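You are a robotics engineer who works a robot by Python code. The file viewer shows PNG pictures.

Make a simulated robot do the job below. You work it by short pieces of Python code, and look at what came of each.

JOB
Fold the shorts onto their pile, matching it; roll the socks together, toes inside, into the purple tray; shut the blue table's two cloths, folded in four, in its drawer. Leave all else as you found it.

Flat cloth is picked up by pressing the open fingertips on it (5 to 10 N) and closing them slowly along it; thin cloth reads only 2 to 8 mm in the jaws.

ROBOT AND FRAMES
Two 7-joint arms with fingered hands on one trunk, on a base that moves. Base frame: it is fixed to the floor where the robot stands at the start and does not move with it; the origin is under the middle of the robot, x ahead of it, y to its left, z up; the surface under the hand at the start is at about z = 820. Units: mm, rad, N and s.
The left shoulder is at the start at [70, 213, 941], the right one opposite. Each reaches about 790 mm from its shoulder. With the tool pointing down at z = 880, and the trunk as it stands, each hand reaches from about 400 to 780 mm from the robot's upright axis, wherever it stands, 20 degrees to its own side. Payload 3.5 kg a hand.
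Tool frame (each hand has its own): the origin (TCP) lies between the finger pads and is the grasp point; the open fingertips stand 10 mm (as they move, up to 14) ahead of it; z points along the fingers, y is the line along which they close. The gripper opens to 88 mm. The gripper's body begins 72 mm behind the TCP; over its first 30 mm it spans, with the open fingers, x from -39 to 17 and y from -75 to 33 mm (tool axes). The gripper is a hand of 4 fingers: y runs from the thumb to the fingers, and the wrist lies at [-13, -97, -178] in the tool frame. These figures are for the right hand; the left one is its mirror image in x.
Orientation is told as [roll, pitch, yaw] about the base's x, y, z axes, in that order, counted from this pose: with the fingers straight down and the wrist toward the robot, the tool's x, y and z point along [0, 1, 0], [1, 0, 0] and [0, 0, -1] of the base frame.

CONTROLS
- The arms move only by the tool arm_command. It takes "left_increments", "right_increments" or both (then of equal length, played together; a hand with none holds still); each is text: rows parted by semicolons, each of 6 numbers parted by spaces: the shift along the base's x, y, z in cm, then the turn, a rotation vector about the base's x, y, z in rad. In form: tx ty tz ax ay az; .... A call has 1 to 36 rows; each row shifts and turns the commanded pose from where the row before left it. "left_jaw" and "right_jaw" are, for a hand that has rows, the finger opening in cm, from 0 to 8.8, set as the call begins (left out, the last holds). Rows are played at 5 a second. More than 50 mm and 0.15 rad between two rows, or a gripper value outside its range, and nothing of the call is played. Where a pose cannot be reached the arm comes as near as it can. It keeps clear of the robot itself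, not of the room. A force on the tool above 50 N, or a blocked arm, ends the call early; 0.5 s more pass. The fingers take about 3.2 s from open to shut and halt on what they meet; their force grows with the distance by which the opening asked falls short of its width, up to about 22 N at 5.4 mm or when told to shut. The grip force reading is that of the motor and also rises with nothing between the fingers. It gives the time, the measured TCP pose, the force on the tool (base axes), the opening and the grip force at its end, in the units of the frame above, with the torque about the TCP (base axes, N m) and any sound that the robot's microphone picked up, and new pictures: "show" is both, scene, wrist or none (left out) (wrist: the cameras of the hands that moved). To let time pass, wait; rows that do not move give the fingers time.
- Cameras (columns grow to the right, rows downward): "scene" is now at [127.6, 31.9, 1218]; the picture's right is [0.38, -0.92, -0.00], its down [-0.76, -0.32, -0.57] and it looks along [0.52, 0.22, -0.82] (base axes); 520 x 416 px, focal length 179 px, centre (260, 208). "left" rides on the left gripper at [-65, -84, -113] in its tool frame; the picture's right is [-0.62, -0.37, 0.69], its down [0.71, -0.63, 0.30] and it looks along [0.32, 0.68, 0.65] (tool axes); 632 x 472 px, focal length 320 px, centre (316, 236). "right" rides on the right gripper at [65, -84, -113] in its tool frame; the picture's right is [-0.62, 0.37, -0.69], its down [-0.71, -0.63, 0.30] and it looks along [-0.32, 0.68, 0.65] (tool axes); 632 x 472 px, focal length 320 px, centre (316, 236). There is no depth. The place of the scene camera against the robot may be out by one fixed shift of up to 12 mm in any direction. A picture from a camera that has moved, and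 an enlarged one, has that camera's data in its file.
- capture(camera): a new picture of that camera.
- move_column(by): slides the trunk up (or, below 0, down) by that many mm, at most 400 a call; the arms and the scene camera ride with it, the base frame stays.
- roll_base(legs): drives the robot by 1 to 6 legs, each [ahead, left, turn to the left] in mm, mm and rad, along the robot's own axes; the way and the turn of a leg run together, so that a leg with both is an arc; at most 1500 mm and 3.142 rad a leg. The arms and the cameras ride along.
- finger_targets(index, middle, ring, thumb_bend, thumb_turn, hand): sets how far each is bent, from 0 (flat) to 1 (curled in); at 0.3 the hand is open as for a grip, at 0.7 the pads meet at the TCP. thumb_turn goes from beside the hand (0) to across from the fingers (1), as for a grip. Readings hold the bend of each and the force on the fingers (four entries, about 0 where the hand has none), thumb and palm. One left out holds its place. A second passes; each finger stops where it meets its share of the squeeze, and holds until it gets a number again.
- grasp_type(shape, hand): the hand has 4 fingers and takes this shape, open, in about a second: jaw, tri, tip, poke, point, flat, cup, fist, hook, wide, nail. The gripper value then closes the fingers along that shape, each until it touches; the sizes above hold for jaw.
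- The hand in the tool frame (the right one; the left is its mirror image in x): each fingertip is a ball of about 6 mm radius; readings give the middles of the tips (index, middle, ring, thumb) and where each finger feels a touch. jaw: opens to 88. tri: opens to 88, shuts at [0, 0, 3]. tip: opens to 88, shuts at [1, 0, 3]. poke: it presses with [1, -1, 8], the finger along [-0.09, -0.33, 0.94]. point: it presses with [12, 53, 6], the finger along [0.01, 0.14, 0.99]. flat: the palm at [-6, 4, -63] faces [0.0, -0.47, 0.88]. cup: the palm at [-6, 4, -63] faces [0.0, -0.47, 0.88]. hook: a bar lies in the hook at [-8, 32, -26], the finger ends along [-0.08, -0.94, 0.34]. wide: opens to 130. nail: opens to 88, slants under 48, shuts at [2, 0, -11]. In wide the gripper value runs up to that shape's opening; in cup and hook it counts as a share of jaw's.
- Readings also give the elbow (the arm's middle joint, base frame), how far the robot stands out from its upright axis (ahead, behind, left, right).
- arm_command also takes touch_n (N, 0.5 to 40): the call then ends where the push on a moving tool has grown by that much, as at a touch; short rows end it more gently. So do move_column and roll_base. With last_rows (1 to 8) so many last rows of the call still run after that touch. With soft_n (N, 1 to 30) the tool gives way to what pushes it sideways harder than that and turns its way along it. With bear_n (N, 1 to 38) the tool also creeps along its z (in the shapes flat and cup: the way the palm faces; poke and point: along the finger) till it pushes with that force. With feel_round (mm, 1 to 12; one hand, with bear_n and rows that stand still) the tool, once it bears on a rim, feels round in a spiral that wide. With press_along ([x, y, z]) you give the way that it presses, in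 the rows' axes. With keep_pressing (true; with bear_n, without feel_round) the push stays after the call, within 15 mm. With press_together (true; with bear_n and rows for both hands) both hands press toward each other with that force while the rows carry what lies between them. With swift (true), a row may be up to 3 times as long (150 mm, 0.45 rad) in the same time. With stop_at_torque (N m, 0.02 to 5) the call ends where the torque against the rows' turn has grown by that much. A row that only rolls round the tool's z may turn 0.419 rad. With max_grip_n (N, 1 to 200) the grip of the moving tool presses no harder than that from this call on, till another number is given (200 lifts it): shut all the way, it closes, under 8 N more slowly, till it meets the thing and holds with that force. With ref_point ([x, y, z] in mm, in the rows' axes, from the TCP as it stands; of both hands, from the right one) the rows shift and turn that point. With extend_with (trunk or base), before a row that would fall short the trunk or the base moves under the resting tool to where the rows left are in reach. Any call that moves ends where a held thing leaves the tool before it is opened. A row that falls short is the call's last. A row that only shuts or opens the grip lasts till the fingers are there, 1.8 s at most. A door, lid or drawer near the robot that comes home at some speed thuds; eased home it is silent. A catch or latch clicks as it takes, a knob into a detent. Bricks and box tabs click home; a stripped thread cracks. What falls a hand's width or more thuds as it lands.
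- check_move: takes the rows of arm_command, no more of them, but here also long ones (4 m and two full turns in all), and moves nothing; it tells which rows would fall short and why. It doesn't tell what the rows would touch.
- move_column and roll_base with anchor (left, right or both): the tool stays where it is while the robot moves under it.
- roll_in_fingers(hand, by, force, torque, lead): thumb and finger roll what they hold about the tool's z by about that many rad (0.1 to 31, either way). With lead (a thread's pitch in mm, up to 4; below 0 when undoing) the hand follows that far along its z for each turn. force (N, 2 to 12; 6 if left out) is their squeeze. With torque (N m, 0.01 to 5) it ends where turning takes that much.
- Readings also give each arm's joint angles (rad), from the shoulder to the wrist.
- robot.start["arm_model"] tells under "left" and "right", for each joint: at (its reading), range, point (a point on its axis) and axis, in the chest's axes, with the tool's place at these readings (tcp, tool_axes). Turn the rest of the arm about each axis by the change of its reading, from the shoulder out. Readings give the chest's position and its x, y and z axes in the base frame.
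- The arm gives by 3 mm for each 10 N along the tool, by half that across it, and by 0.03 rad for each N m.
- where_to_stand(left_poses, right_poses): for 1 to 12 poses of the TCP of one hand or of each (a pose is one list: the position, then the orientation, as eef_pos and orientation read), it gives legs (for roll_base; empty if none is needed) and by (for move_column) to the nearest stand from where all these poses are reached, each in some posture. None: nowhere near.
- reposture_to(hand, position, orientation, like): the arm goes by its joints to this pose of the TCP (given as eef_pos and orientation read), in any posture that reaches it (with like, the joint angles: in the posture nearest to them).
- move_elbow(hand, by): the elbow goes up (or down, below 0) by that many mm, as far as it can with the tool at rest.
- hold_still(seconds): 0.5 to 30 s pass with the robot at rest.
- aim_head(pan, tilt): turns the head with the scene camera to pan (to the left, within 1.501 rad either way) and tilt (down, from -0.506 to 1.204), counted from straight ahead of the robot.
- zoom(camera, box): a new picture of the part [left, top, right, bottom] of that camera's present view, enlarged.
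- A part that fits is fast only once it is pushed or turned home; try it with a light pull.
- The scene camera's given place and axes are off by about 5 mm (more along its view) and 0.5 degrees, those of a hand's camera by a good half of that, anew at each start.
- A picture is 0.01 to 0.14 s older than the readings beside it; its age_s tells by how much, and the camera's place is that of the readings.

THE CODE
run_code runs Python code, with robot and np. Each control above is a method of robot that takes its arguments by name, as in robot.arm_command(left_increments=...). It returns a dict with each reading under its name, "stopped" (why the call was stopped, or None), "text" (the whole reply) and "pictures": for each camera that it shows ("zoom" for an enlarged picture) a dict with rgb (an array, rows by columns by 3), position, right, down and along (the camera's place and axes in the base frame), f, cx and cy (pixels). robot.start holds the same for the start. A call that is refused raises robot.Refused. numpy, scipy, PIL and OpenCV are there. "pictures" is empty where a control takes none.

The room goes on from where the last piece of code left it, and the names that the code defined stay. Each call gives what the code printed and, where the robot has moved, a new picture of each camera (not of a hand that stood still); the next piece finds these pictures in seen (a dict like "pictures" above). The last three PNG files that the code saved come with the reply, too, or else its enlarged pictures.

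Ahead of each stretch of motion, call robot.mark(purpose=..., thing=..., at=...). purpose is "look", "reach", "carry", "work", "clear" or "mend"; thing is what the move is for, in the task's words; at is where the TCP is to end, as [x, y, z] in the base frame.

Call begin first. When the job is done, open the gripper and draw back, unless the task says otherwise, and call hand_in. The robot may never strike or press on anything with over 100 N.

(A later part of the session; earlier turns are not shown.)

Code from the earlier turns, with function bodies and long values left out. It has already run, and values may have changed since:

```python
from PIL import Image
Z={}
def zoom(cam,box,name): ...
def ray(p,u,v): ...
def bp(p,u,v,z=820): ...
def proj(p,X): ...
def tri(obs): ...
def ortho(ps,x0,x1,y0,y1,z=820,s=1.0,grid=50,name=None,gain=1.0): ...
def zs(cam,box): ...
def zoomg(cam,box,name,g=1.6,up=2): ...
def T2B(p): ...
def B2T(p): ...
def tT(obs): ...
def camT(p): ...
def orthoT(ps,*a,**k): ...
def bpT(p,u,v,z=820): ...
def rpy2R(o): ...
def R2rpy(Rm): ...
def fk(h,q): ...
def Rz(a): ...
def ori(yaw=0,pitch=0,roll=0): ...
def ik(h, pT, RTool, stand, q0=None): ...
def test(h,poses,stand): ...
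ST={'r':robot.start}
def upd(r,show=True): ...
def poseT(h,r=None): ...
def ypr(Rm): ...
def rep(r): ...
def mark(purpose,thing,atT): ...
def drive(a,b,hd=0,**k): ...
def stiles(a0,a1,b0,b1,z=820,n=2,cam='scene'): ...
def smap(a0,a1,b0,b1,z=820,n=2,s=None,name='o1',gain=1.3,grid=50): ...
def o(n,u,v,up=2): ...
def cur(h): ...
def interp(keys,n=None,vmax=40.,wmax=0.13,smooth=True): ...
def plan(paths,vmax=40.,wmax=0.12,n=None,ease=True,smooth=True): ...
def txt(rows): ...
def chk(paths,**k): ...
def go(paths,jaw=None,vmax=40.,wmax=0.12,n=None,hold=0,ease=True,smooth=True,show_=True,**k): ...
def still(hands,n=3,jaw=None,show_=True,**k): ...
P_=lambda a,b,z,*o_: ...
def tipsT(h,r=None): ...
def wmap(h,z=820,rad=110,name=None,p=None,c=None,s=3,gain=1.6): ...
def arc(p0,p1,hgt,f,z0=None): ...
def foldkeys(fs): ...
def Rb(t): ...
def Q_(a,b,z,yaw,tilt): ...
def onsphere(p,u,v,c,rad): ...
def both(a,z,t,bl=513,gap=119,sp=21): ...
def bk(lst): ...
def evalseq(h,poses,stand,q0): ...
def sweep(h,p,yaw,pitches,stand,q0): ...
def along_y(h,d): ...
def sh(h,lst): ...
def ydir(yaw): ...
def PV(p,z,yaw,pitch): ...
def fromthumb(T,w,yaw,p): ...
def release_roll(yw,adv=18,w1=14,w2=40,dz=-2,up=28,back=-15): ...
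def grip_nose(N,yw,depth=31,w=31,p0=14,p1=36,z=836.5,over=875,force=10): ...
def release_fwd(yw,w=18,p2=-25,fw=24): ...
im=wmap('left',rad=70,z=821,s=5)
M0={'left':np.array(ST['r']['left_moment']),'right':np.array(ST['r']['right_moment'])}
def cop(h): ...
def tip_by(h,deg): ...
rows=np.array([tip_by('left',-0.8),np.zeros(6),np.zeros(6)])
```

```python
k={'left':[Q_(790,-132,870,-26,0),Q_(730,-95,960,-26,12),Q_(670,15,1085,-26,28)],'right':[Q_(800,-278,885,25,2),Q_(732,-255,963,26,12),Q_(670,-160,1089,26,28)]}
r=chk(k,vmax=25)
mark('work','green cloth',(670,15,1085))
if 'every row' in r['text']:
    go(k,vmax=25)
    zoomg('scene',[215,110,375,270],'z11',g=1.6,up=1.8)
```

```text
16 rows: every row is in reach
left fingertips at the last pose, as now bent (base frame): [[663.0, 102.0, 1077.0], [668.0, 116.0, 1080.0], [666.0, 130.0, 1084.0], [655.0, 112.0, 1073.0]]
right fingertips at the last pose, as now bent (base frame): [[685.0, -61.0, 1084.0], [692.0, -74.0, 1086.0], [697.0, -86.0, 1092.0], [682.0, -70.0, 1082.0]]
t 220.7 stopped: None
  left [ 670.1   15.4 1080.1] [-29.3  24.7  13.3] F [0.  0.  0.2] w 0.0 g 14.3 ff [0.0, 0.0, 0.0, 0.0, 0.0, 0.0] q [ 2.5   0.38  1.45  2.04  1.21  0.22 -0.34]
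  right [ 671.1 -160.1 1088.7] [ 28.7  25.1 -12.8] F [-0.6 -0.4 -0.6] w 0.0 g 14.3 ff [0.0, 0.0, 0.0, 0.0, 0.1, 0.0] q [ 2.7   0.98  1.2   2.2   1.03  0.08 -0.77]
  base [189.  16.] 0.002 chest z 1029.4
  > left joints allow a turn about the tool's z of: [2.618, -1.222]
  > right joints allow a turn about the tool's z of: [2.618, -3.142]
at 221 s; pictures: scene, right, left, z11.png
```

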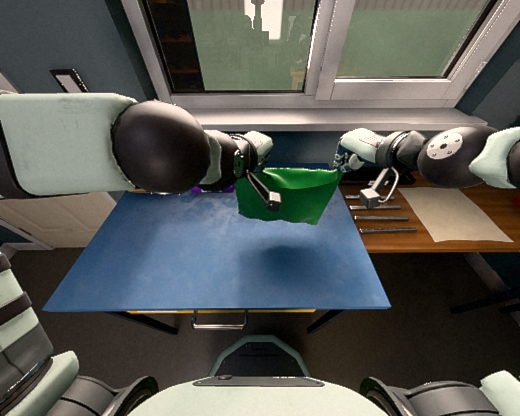

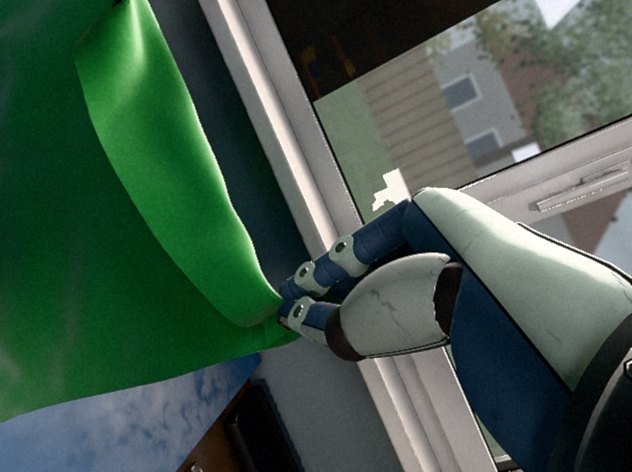

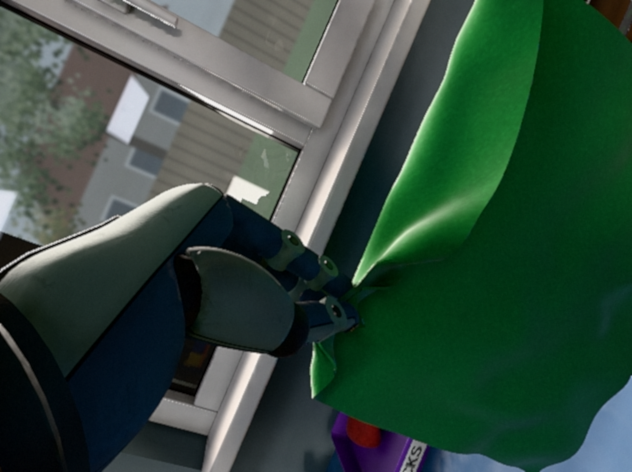

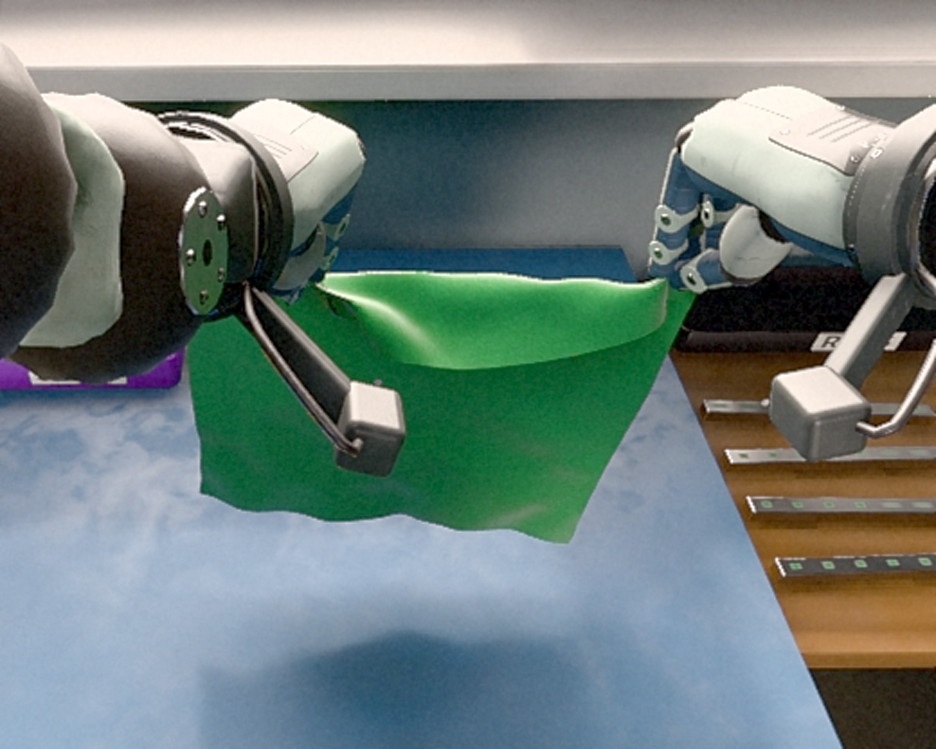

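```python
def bpA(p,u,v,a):
    o_,d=ray(p,u,v); o_=B2T(o_); d=B2T(d); return (o_+d*(a-o_[0])/d[0]).round()
for a in (665,680,700): print(a,bpA(Z['z11'],202/1.8,490/1.8,a),bpA(Z['z11'],571/1.8,541/1.8,a),'flap',bpA(Z['z11'],450/1.8,368/1.8,a-25),'top',bpA(Z['z11'],450/1.8,273/1.8,a))
print('BL',tT([(Z['z11'],202/1.8,490/1.8),(seen['left'],580,457)]))
zoomg('left',[280,230,420,420],'l4',g=2,up=1.5)
zoomg('right',[200,230,370,380],'r2',g=2,up=1.3)
```

```text
665 [665.  79. 907.] [ 665. -166.  852.] flap [ 640.  -58. 1034.] top [ 665.  -55. 1072.]
680 [680.  82. 889.] [ 680. -175.  831.] flap [ 655.  -61. 1020.] top [ 680.  -59. 1061.]
700 [700.  86. 864.] [ 700. -186.  803.] flap [ 675.  -66. 1002.] top [ 700.  -63. 1047.]
BL (array([709.9,  78. , 840.6]), [array([8.5, 5.4]), array([-16.9,   7. ])])
at 222 s; pictures: l4.png, r2.png
```

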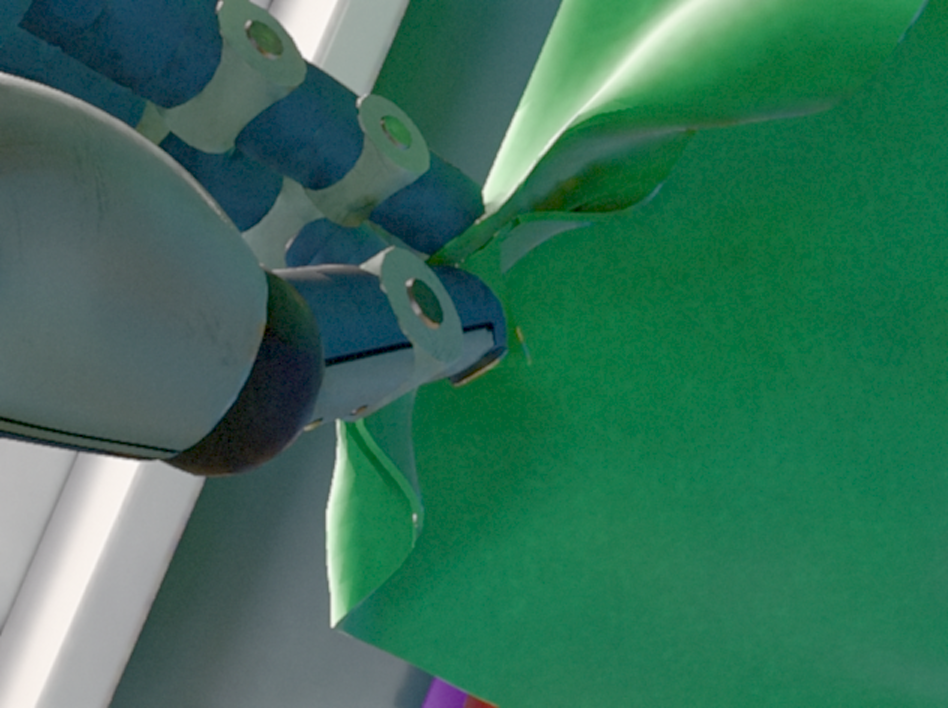

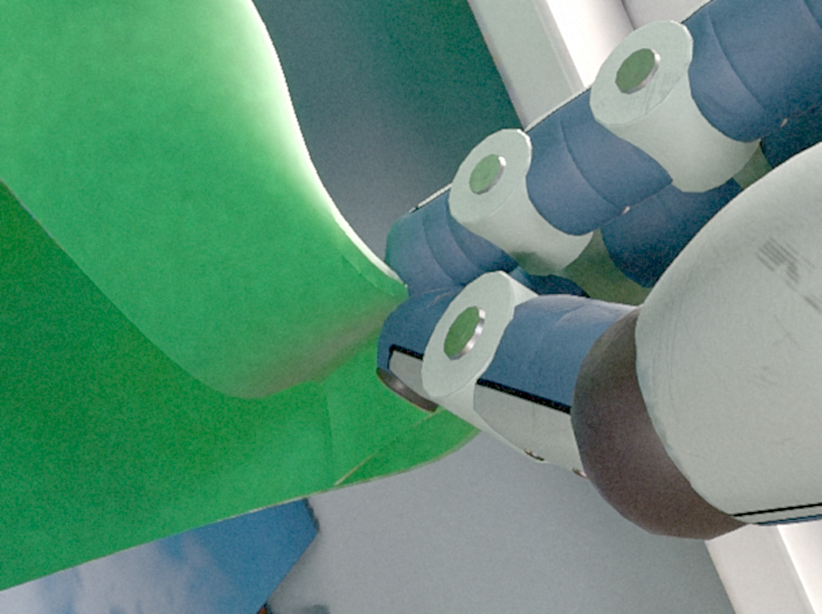

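```python
def two(a,z,t,dl=(0,-26),bl=16,br=-162,sp=26): return Q_(a+dl[0],bl,z+dl[1],-sp,t),Q_(a,br,z,sp,t)
def tk(lst,**k):
    x=[two(*l,**k) for l in lst]; return {'left':[i[0] for i in x],'right':[i[1] for i in x]}
k=tk([(625,1090,28),(590,1078,28),(603,1055,26),(665,1000,20),(735,935,12)])
r=chk(k,vmax=20)
if 'every row' in r['text']:
    go(k,vmax=20)
    T2=smap(520,900,-260,160,z=820,n=2,gain=1.6)
```

```text
17 rows: every row is in reach
left fingertips at the last pose, as now bent (base frame): [[727.0, 112.0, 906.0], [732.0, 126.0, 906.0], [731.0, 139.0, 911.0], [717.0, 121.0, 904.0]]
right fingertips at the last pose, as now bent (base frame): [[747.0, -54.0, 932.0], [754.0, -67.0, 932.0], [762.0, -79.0, 937.0], [745.0, -63.0, 931.0]]
t 225.7 stopped: None
  left [734.4  15.7 908.9] [-26.1  10.5   5.4] F [-0.3 -0.5  0.2] w 0.0 g 14.2 ff [0.0, 0.0, 0.1, 0.0, 0.0, 0.0] q [ 2.17  0.31  1.17  1.85  0.9   0.29 -0.51]
  right [ 734.6 -161.8  934.6] [26.4 10.8 -5.2] F [-0.5  0.1 -0.2] w 0.0 g 14.7 ff [0.0, 0.0, 0.0, 0.0, 0.0, 0.0] q [ 2.25  0.89  1.12  1.99  0.86  0.15 -0.94]
  base [189.  16.] 0.002 chest z 1029.4
  > left joints allow a turn about the tool's z of: [2.967, -1.222]
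  > right joints allow a turn about the tool's z of: [2.443, -3.316]
at 226 s; pictures: scene, right, left, o1.png
```

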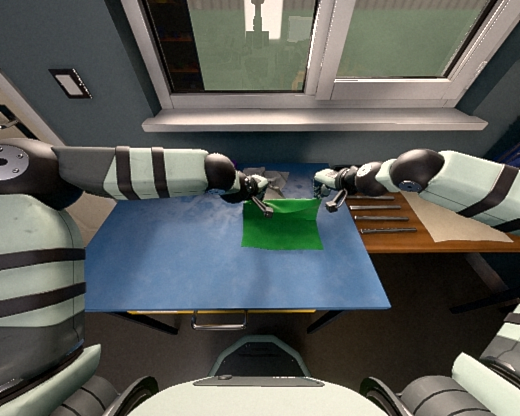

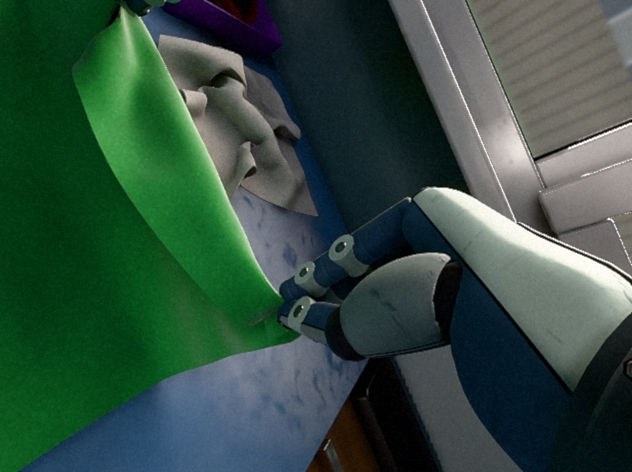

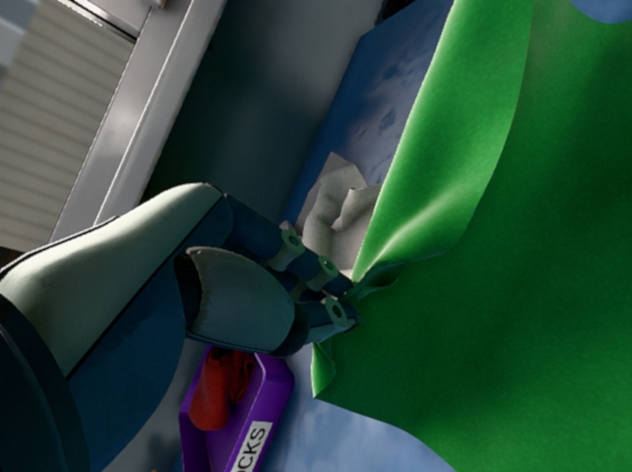

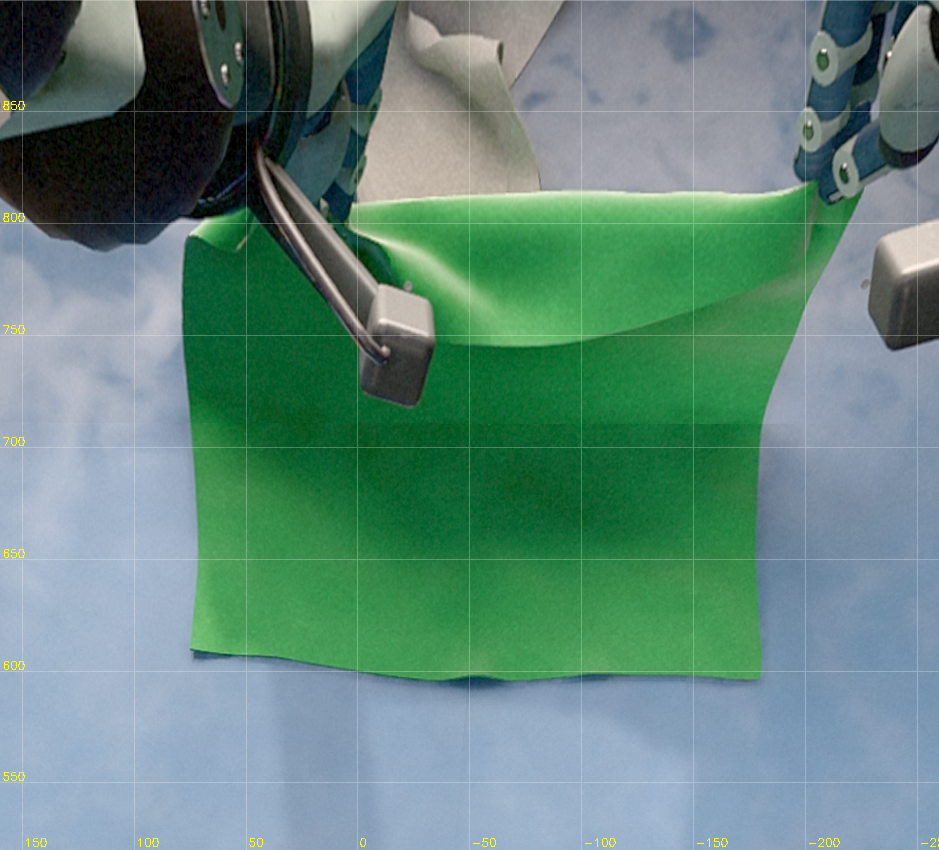

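```python
k={'left':[Q_(700,16,905,-26,6),Q_(655,16,884,-26,0)],'right':[Q_(688,-162,926,26,6),Q_(626,-162,888,26,0)]}
go(k,vmax=15)
T2=smap(520,850,-260,160,z=820,n=2,gain=1.6)
```

```text
t 228.1 stopped: None
  left [655.8  16.1 884.4] [-26.    0.2  -0. ] F [-0.  -0.2  0.2] w 0.0 g 14.0 ff [0.0, 0.0, 0.0, 0.0, 0.0, 0.0] q [ 2.18  0.34  1.23  2.03  1.    0.17 -0.31]
  right [ 625.4 -162.2  888.6] [26.  -0.3 -0. ] F [-0.1  0.3  0.2] w 0.0 g 14.5 ff [0.1, 0.0, 0.0, 0.1, 0.1, 0.1] q [ 2.31  1.    1.12  2.32  1.02  0.08 -0.71]
  base [189.  16.] 0.002 chest z 1029.5
  > left joints allow a turn about the tool's z of: [2.967, -1.222]
  > right joints allow a turn about the tool's z of: [4.189, -2.967]
at 229 s; pictures: scene, right, left, o1.png
```

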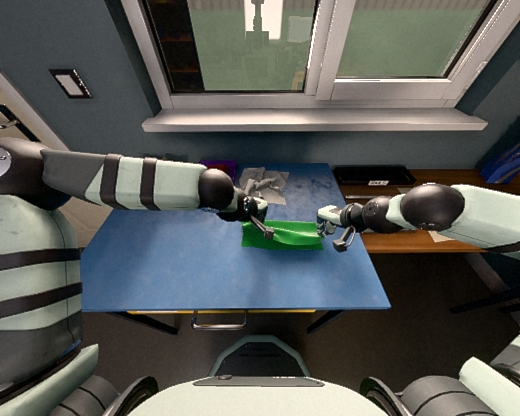

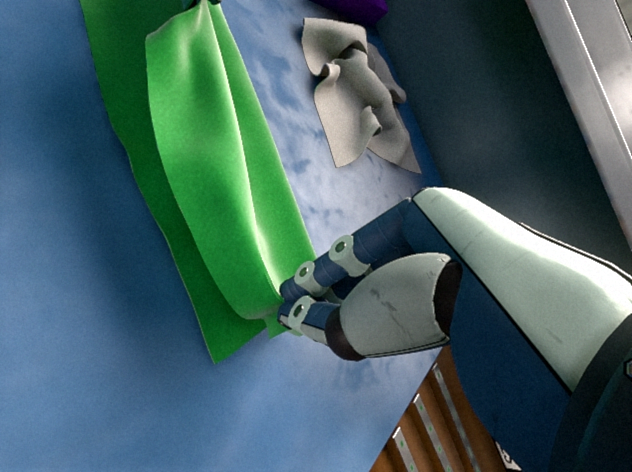

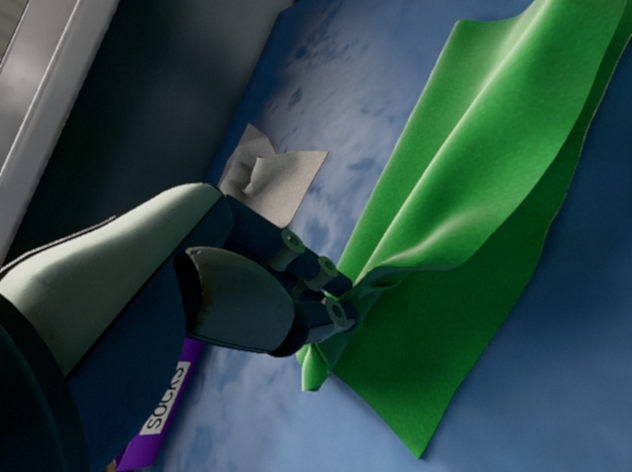

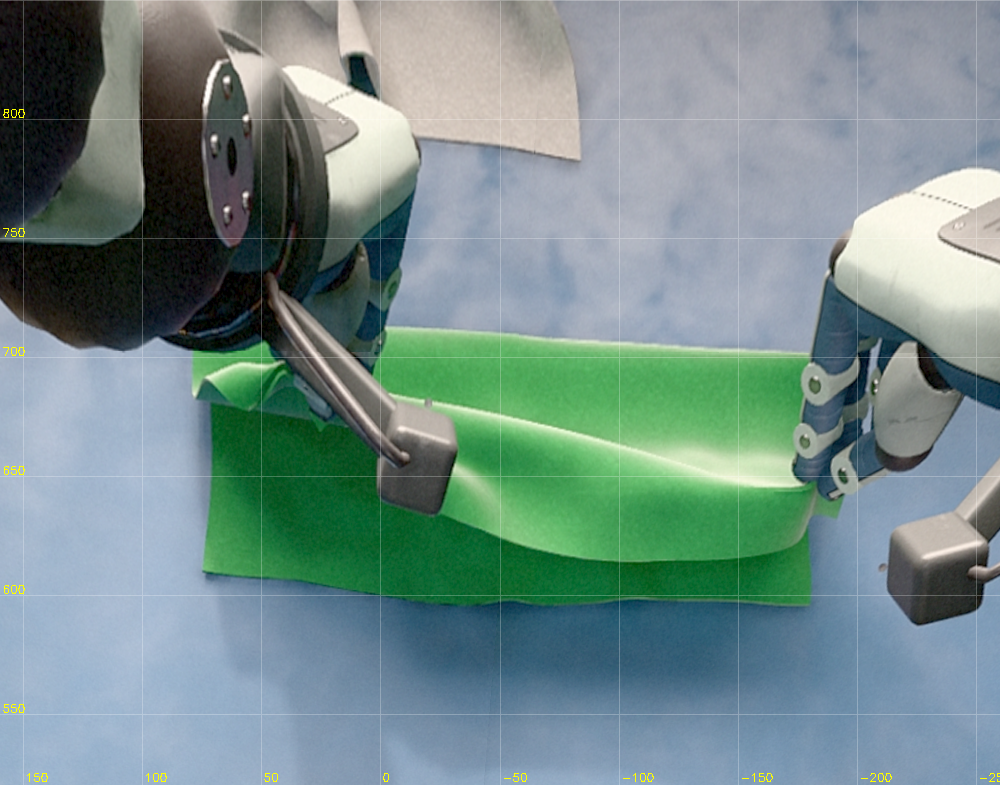

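```python
k={'left':[Q_(660,16,858,-26,0),Q_(668,16,834,-26,1)],'right':[Q_(630,-162,862,26,0),Q_(637,-162,839,26,1)]}
go(k,vmax=12)
T2=smap(520,800,-230,130,z=821,n=2,gain=1.6)
```

```text
t 230.5 stopped: None
  left [667.9  14.6 836.4] [-26.1   1.    0.3] F [ 0.3 -1.7  5.3] w 0.0 g 14.3 ff [0.0, 0.1, 0.1, 0.1, 0.0, 0.0] q [ 2.06  0.32  1.17  2.    0.93  0.3  -0.37]
  right [ 638.3 -162.6  838.5] [26.   1.  -0.5] F [0.  0.8 0.6] w 0.0 g 14.4 ff [0.0, 0.0, 0.0, 0.0, 0.0, 0.0] q [ 2.17  1.    1.04  2.29  0.89  0.26 -0.81]
  base [189.  16.] 0.002 chest z 1029.5
  > left joints allow a turn about the tool's z of: [2.967, -1.222]
  > right joints allow a turn about the tool's z of: [4.189, -2.967]
at 231 s; pictures: scene, right, left, o1.png
```

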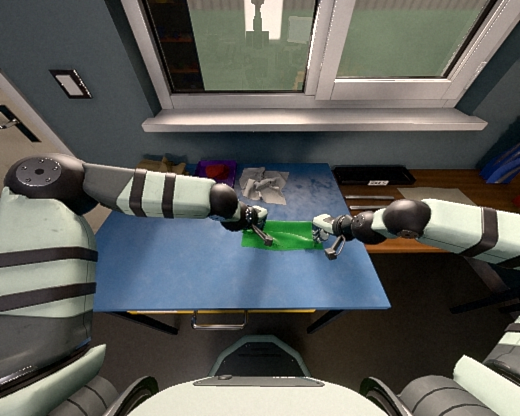

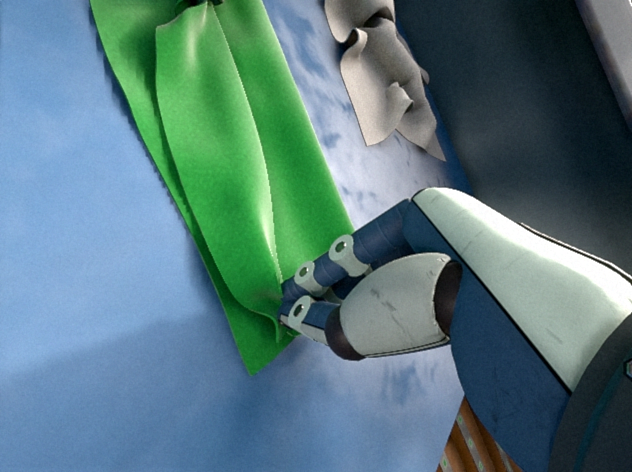

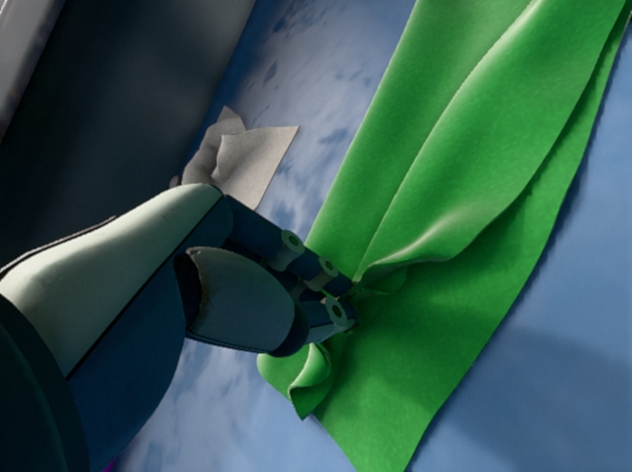

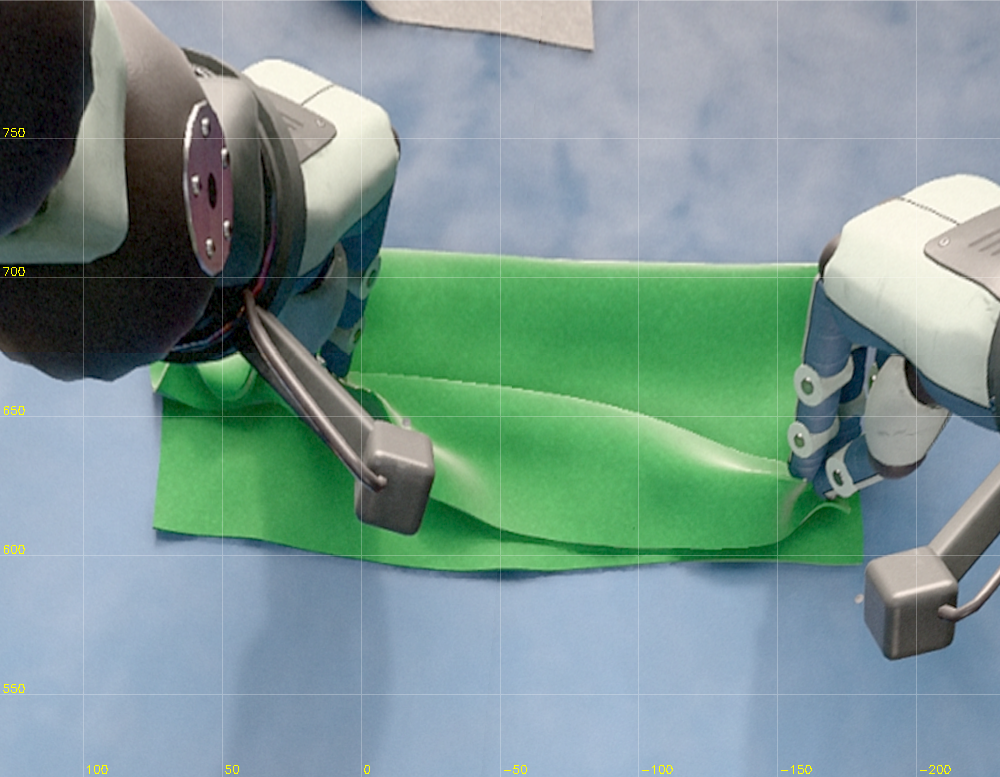

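```python
mark('clear','green cloth',(650,40,870))
pl,Rl=poseT('left');pr,Rr=poseT('right')
go({'left':[(pl+[-15,22,0],Rl)],'right':[(pr+[-10,-3,0],Rr)]},n=10,ease=False,jaw={'left':52,'right':26},bear_n=3)
T2=smap(520,800,-230,130,z=821,n=2,gain=1.6)
```

```text
t 233.2 stopped: None
  left [653.1  37.1 830.1] [-26.1   0.9   0.3] F [ 0.2 -1.3  3.5] w 51.4 g 0.0 ff [0.0, 0.0, 0.0, 0.0, 0.0, 0.1] q [ 2.07  0.39  1.14  2.1   0.92  0.34 -0.36]
  right [ 628.9 -164.7  834.4] [26.   1.2 -0.5] F [0.3 0.8 3.6] w 26.0 g 0.0 ff [0.0, 0.0, 0.1, 0.0, 0.0, 0.0] q [ 2.17  1.03  1.03  2.33  0.89  0.28 -0.8 ]
  base [189.  16.] 0.002 chest z 1029.5
  > left joints allow a turn about the tool's z of: [2.967, -1.396]
  > right joints allow a turn about the tool's z of: [4.189, -2.967]
at 233 s; pictures: scene, right, left, o1.png
```

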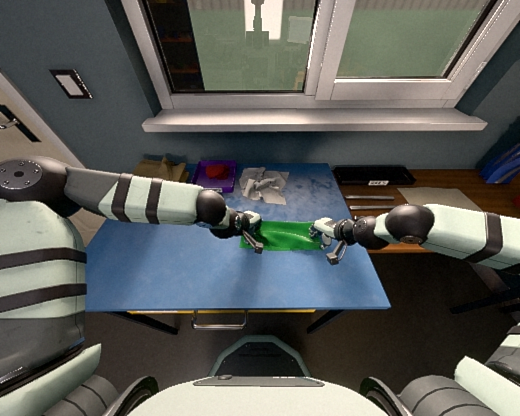

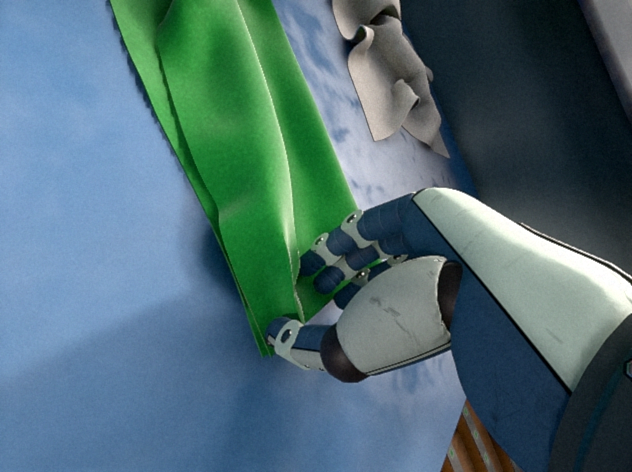

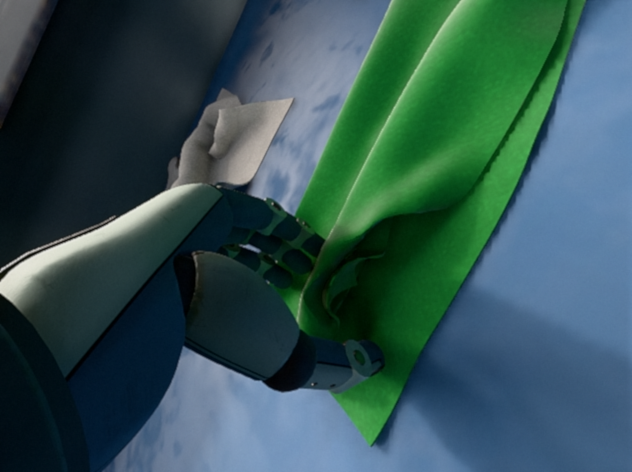

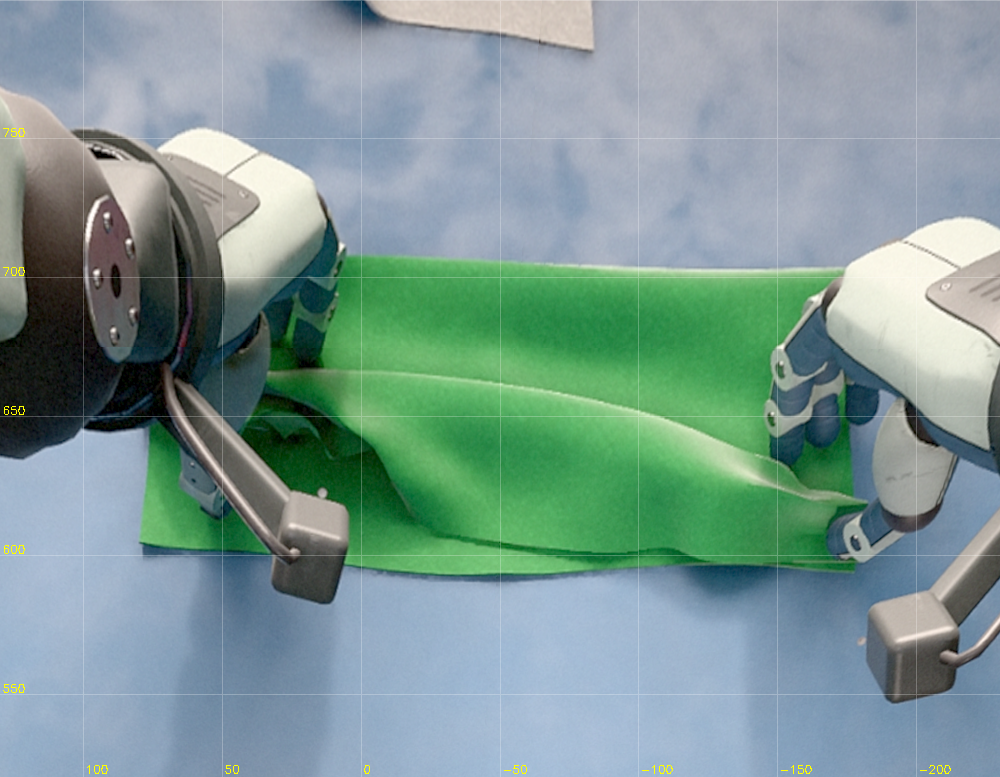

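```python
go({'left':[P_(653,40,855,-26,0),P_(650,75,880,-40,0)],'right':[P_(629,-166,858,26,0),P_(620,-215,890,40,0)]},vmax=20)
T2=smap(520,800,-230,130,z=821,n=2,gain=1.6)
zoomg('left',[280,120,560,400],'l4',g=2,up=1.6)
zoomg('scene',[232,210,282,250],'z11',g=1.8,up=1.8)
```

```text
t 234.7 stopped: None
  left [650.2  76.2 879.1] [-40.3   0.1   0.1] F [-0.  -0.2  0.2] w 51.0 g 0.1 ff [0.0, 0.0, 0.0, 0.1, 0.0, 0.1] q [ 2.17  0.64  1.16  2.13  0.83  0.08 -0.75]
  right [ 619.2 -215.5  887.8] [40.3 -0.1  0.2] F [-1.  -0.1  0. ] w 23.5 g 0.1 ff [0.0, 0.0, 0.0, 0.1, 0.0, 0.1] q [ 2.35  1.24  1.05  2.22  0.98 -0.14 -1.22]
  base [189.  16.] 0.002 chest z 1029.4
  > left joints allow a turn about the tool's z of: [2.793, -1.92]
  > right joints allow a turn about the tool's z of: [4.538, -2.793]
at 235 s; pictures: scene, right, left, o1.png, l4.png, z11.png
```

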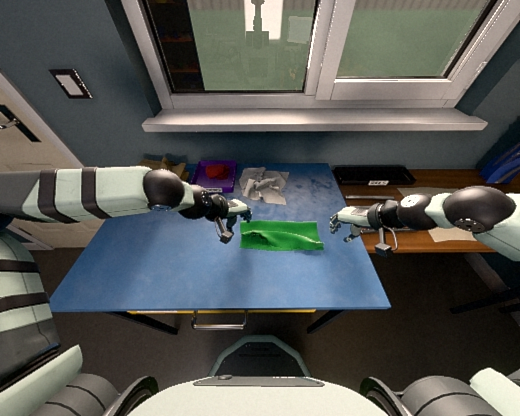

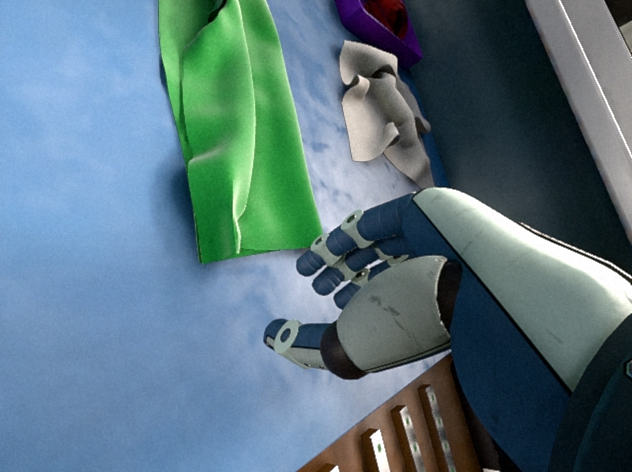

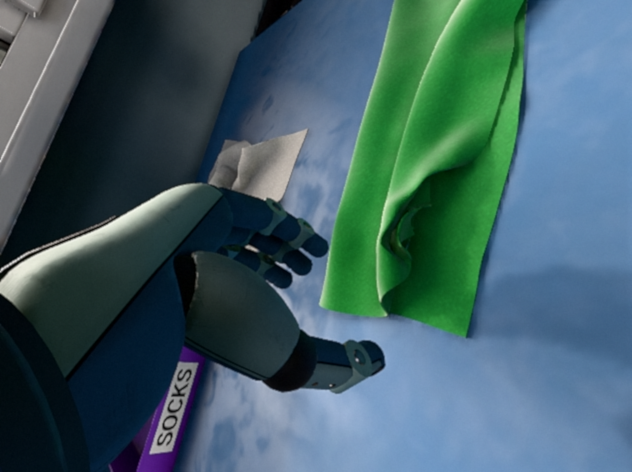

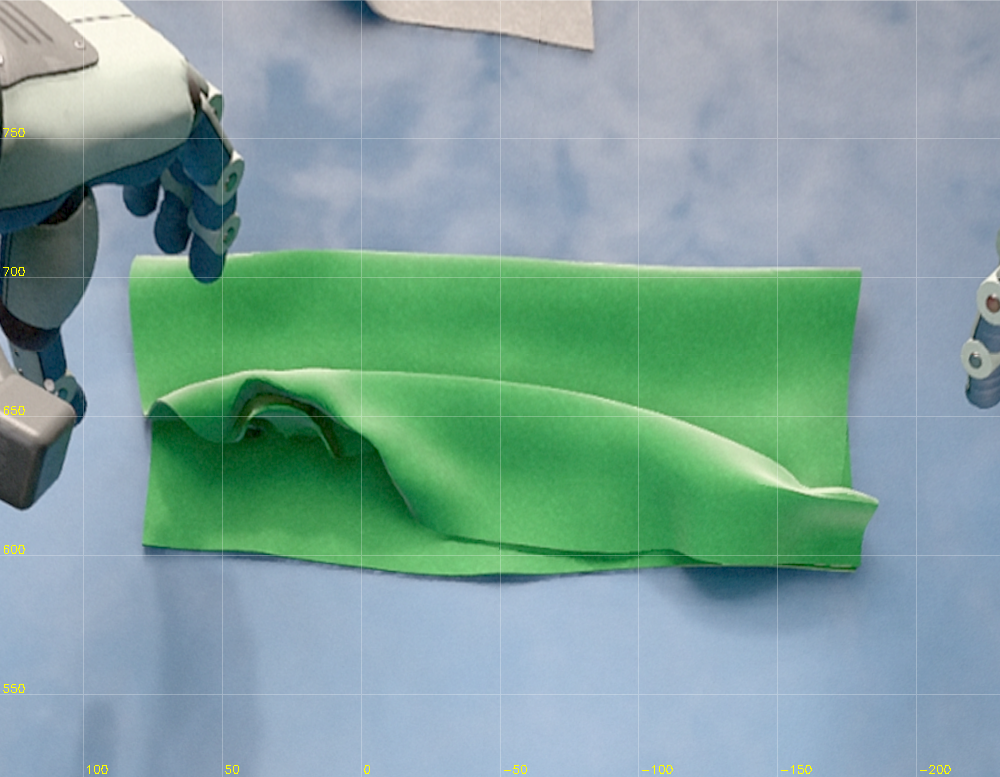

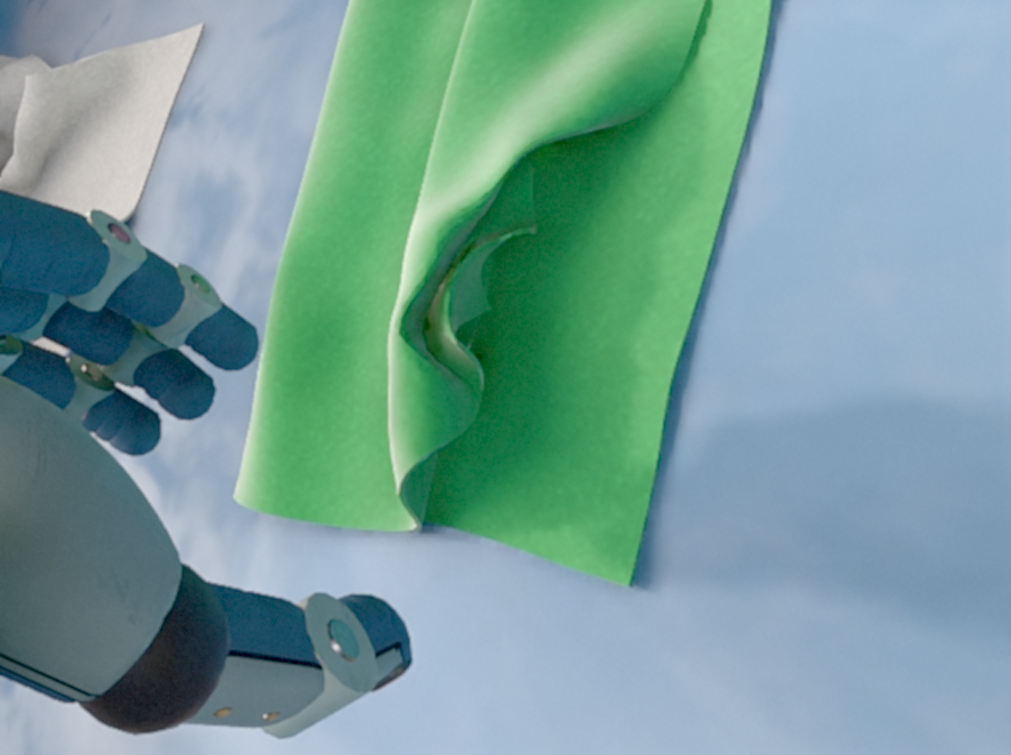

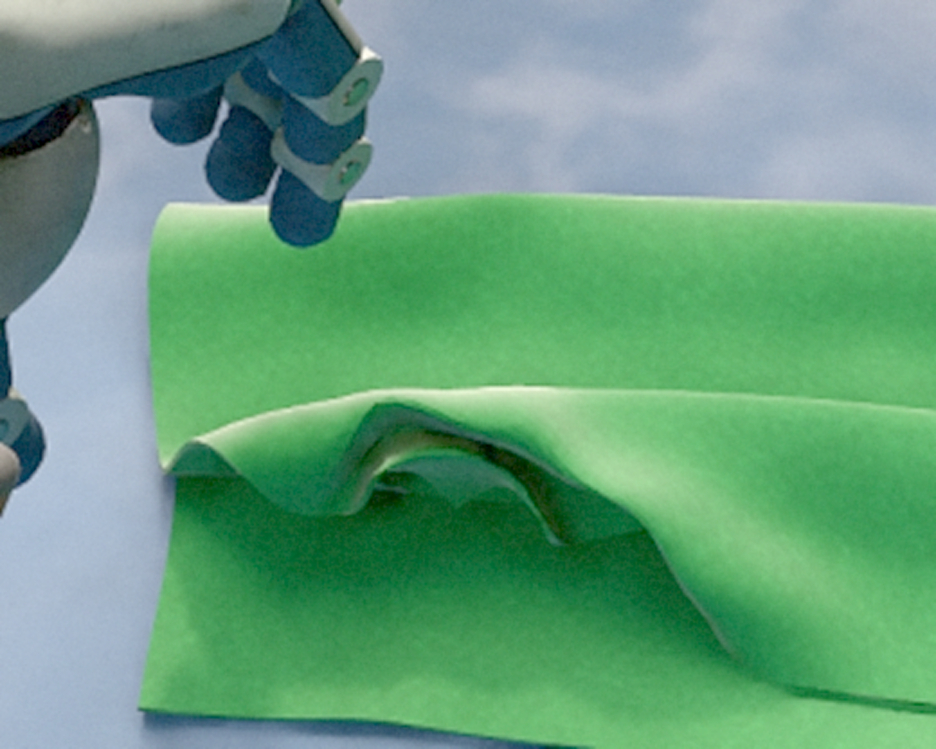

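```python
zoomg('left',[360,185,465,325],'l4',g=2.2,up=1.9)
zoomg('scene',[238,224,274,252],'z11',g=2.0,up=1.9)
im=wmap('left',rad=70,z=826,c=(645,25,0),s=6,gain=2); Image.fromarray(im).save('w.png')
```

```text
at 235 s; pictures: l4.png, z11.png, w.png
```

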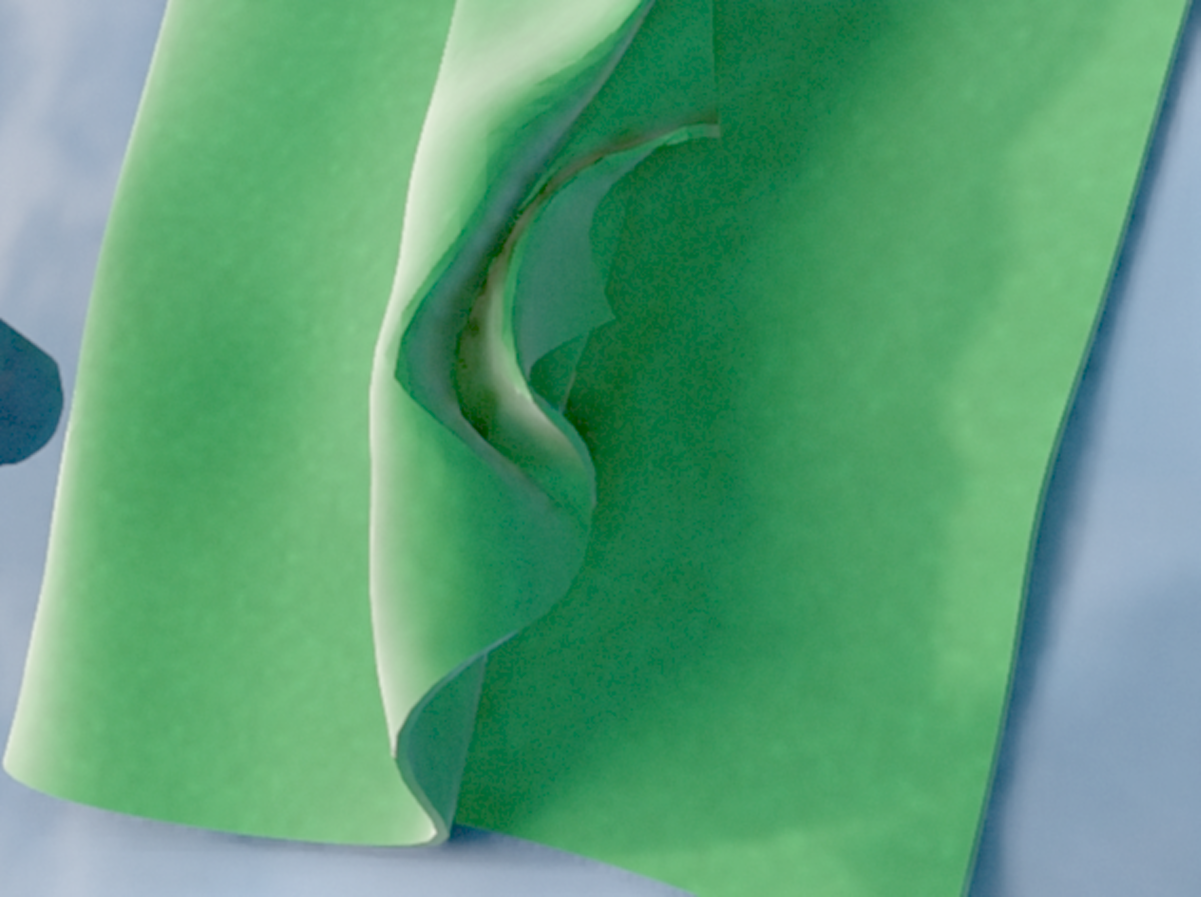

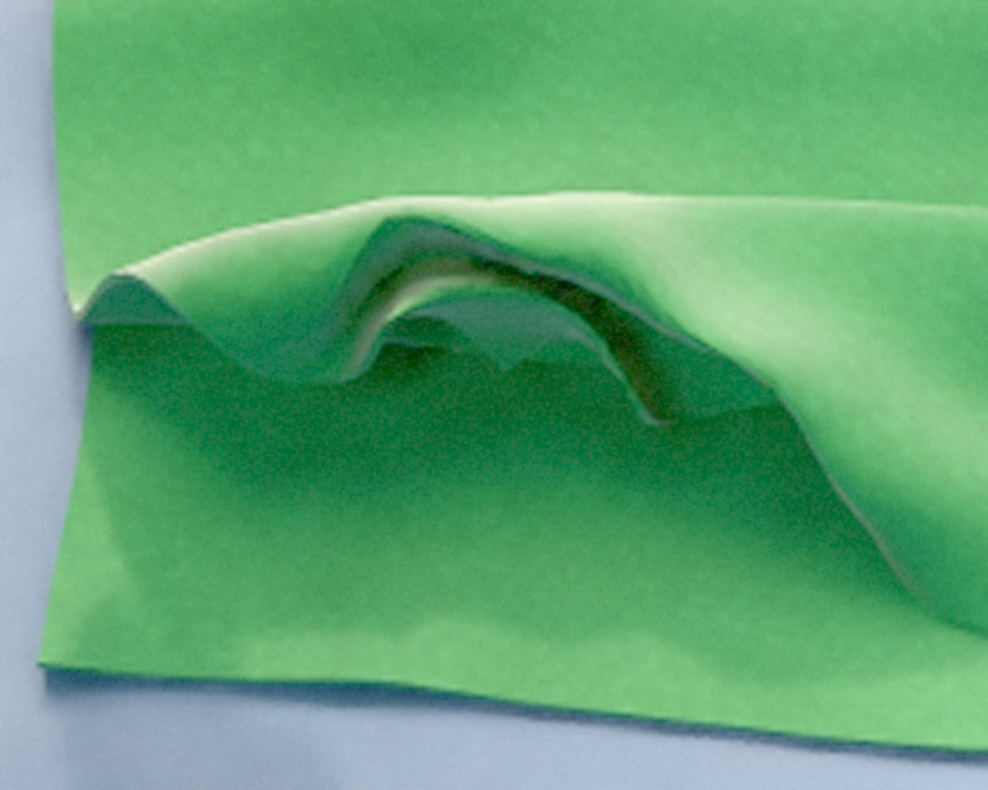

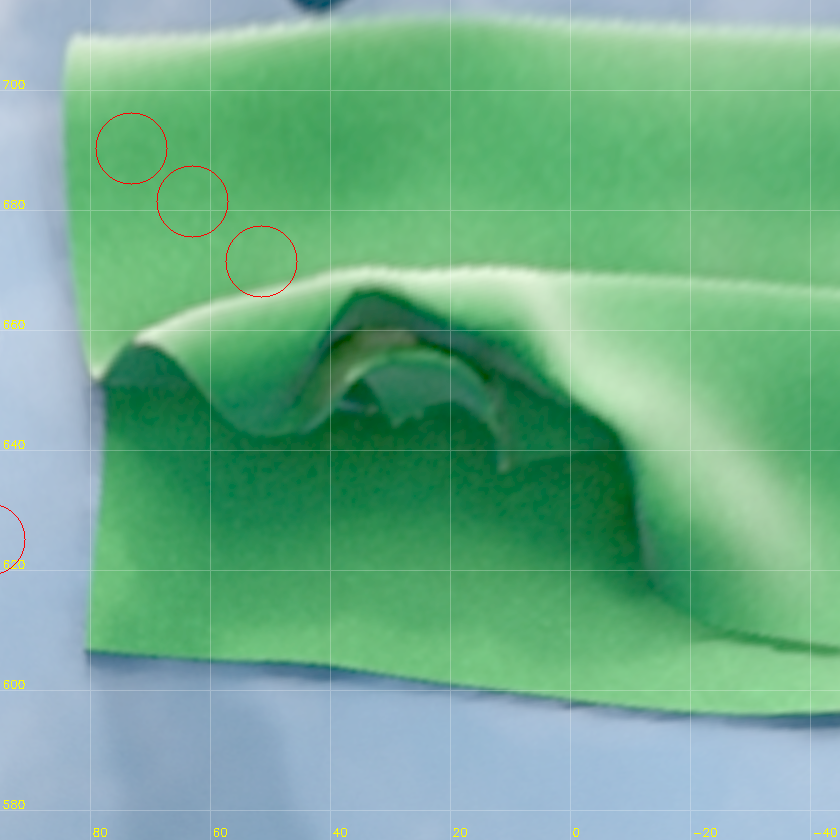

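```python
p=zoomg('scene',[296,226,332,255],'z12',g=1.8,up=1.6)
zoomg('right',[160,130,340,290],'r2',g=1.6,up=1.6)
im=wmap('right',rad=70,z=825,c=(630,-150,0),s=6,gain=1.5); Image.fromarray(im).save('w.png')
```

```text
at 235 s; pictures: z12.png, r2.png, w.png
```

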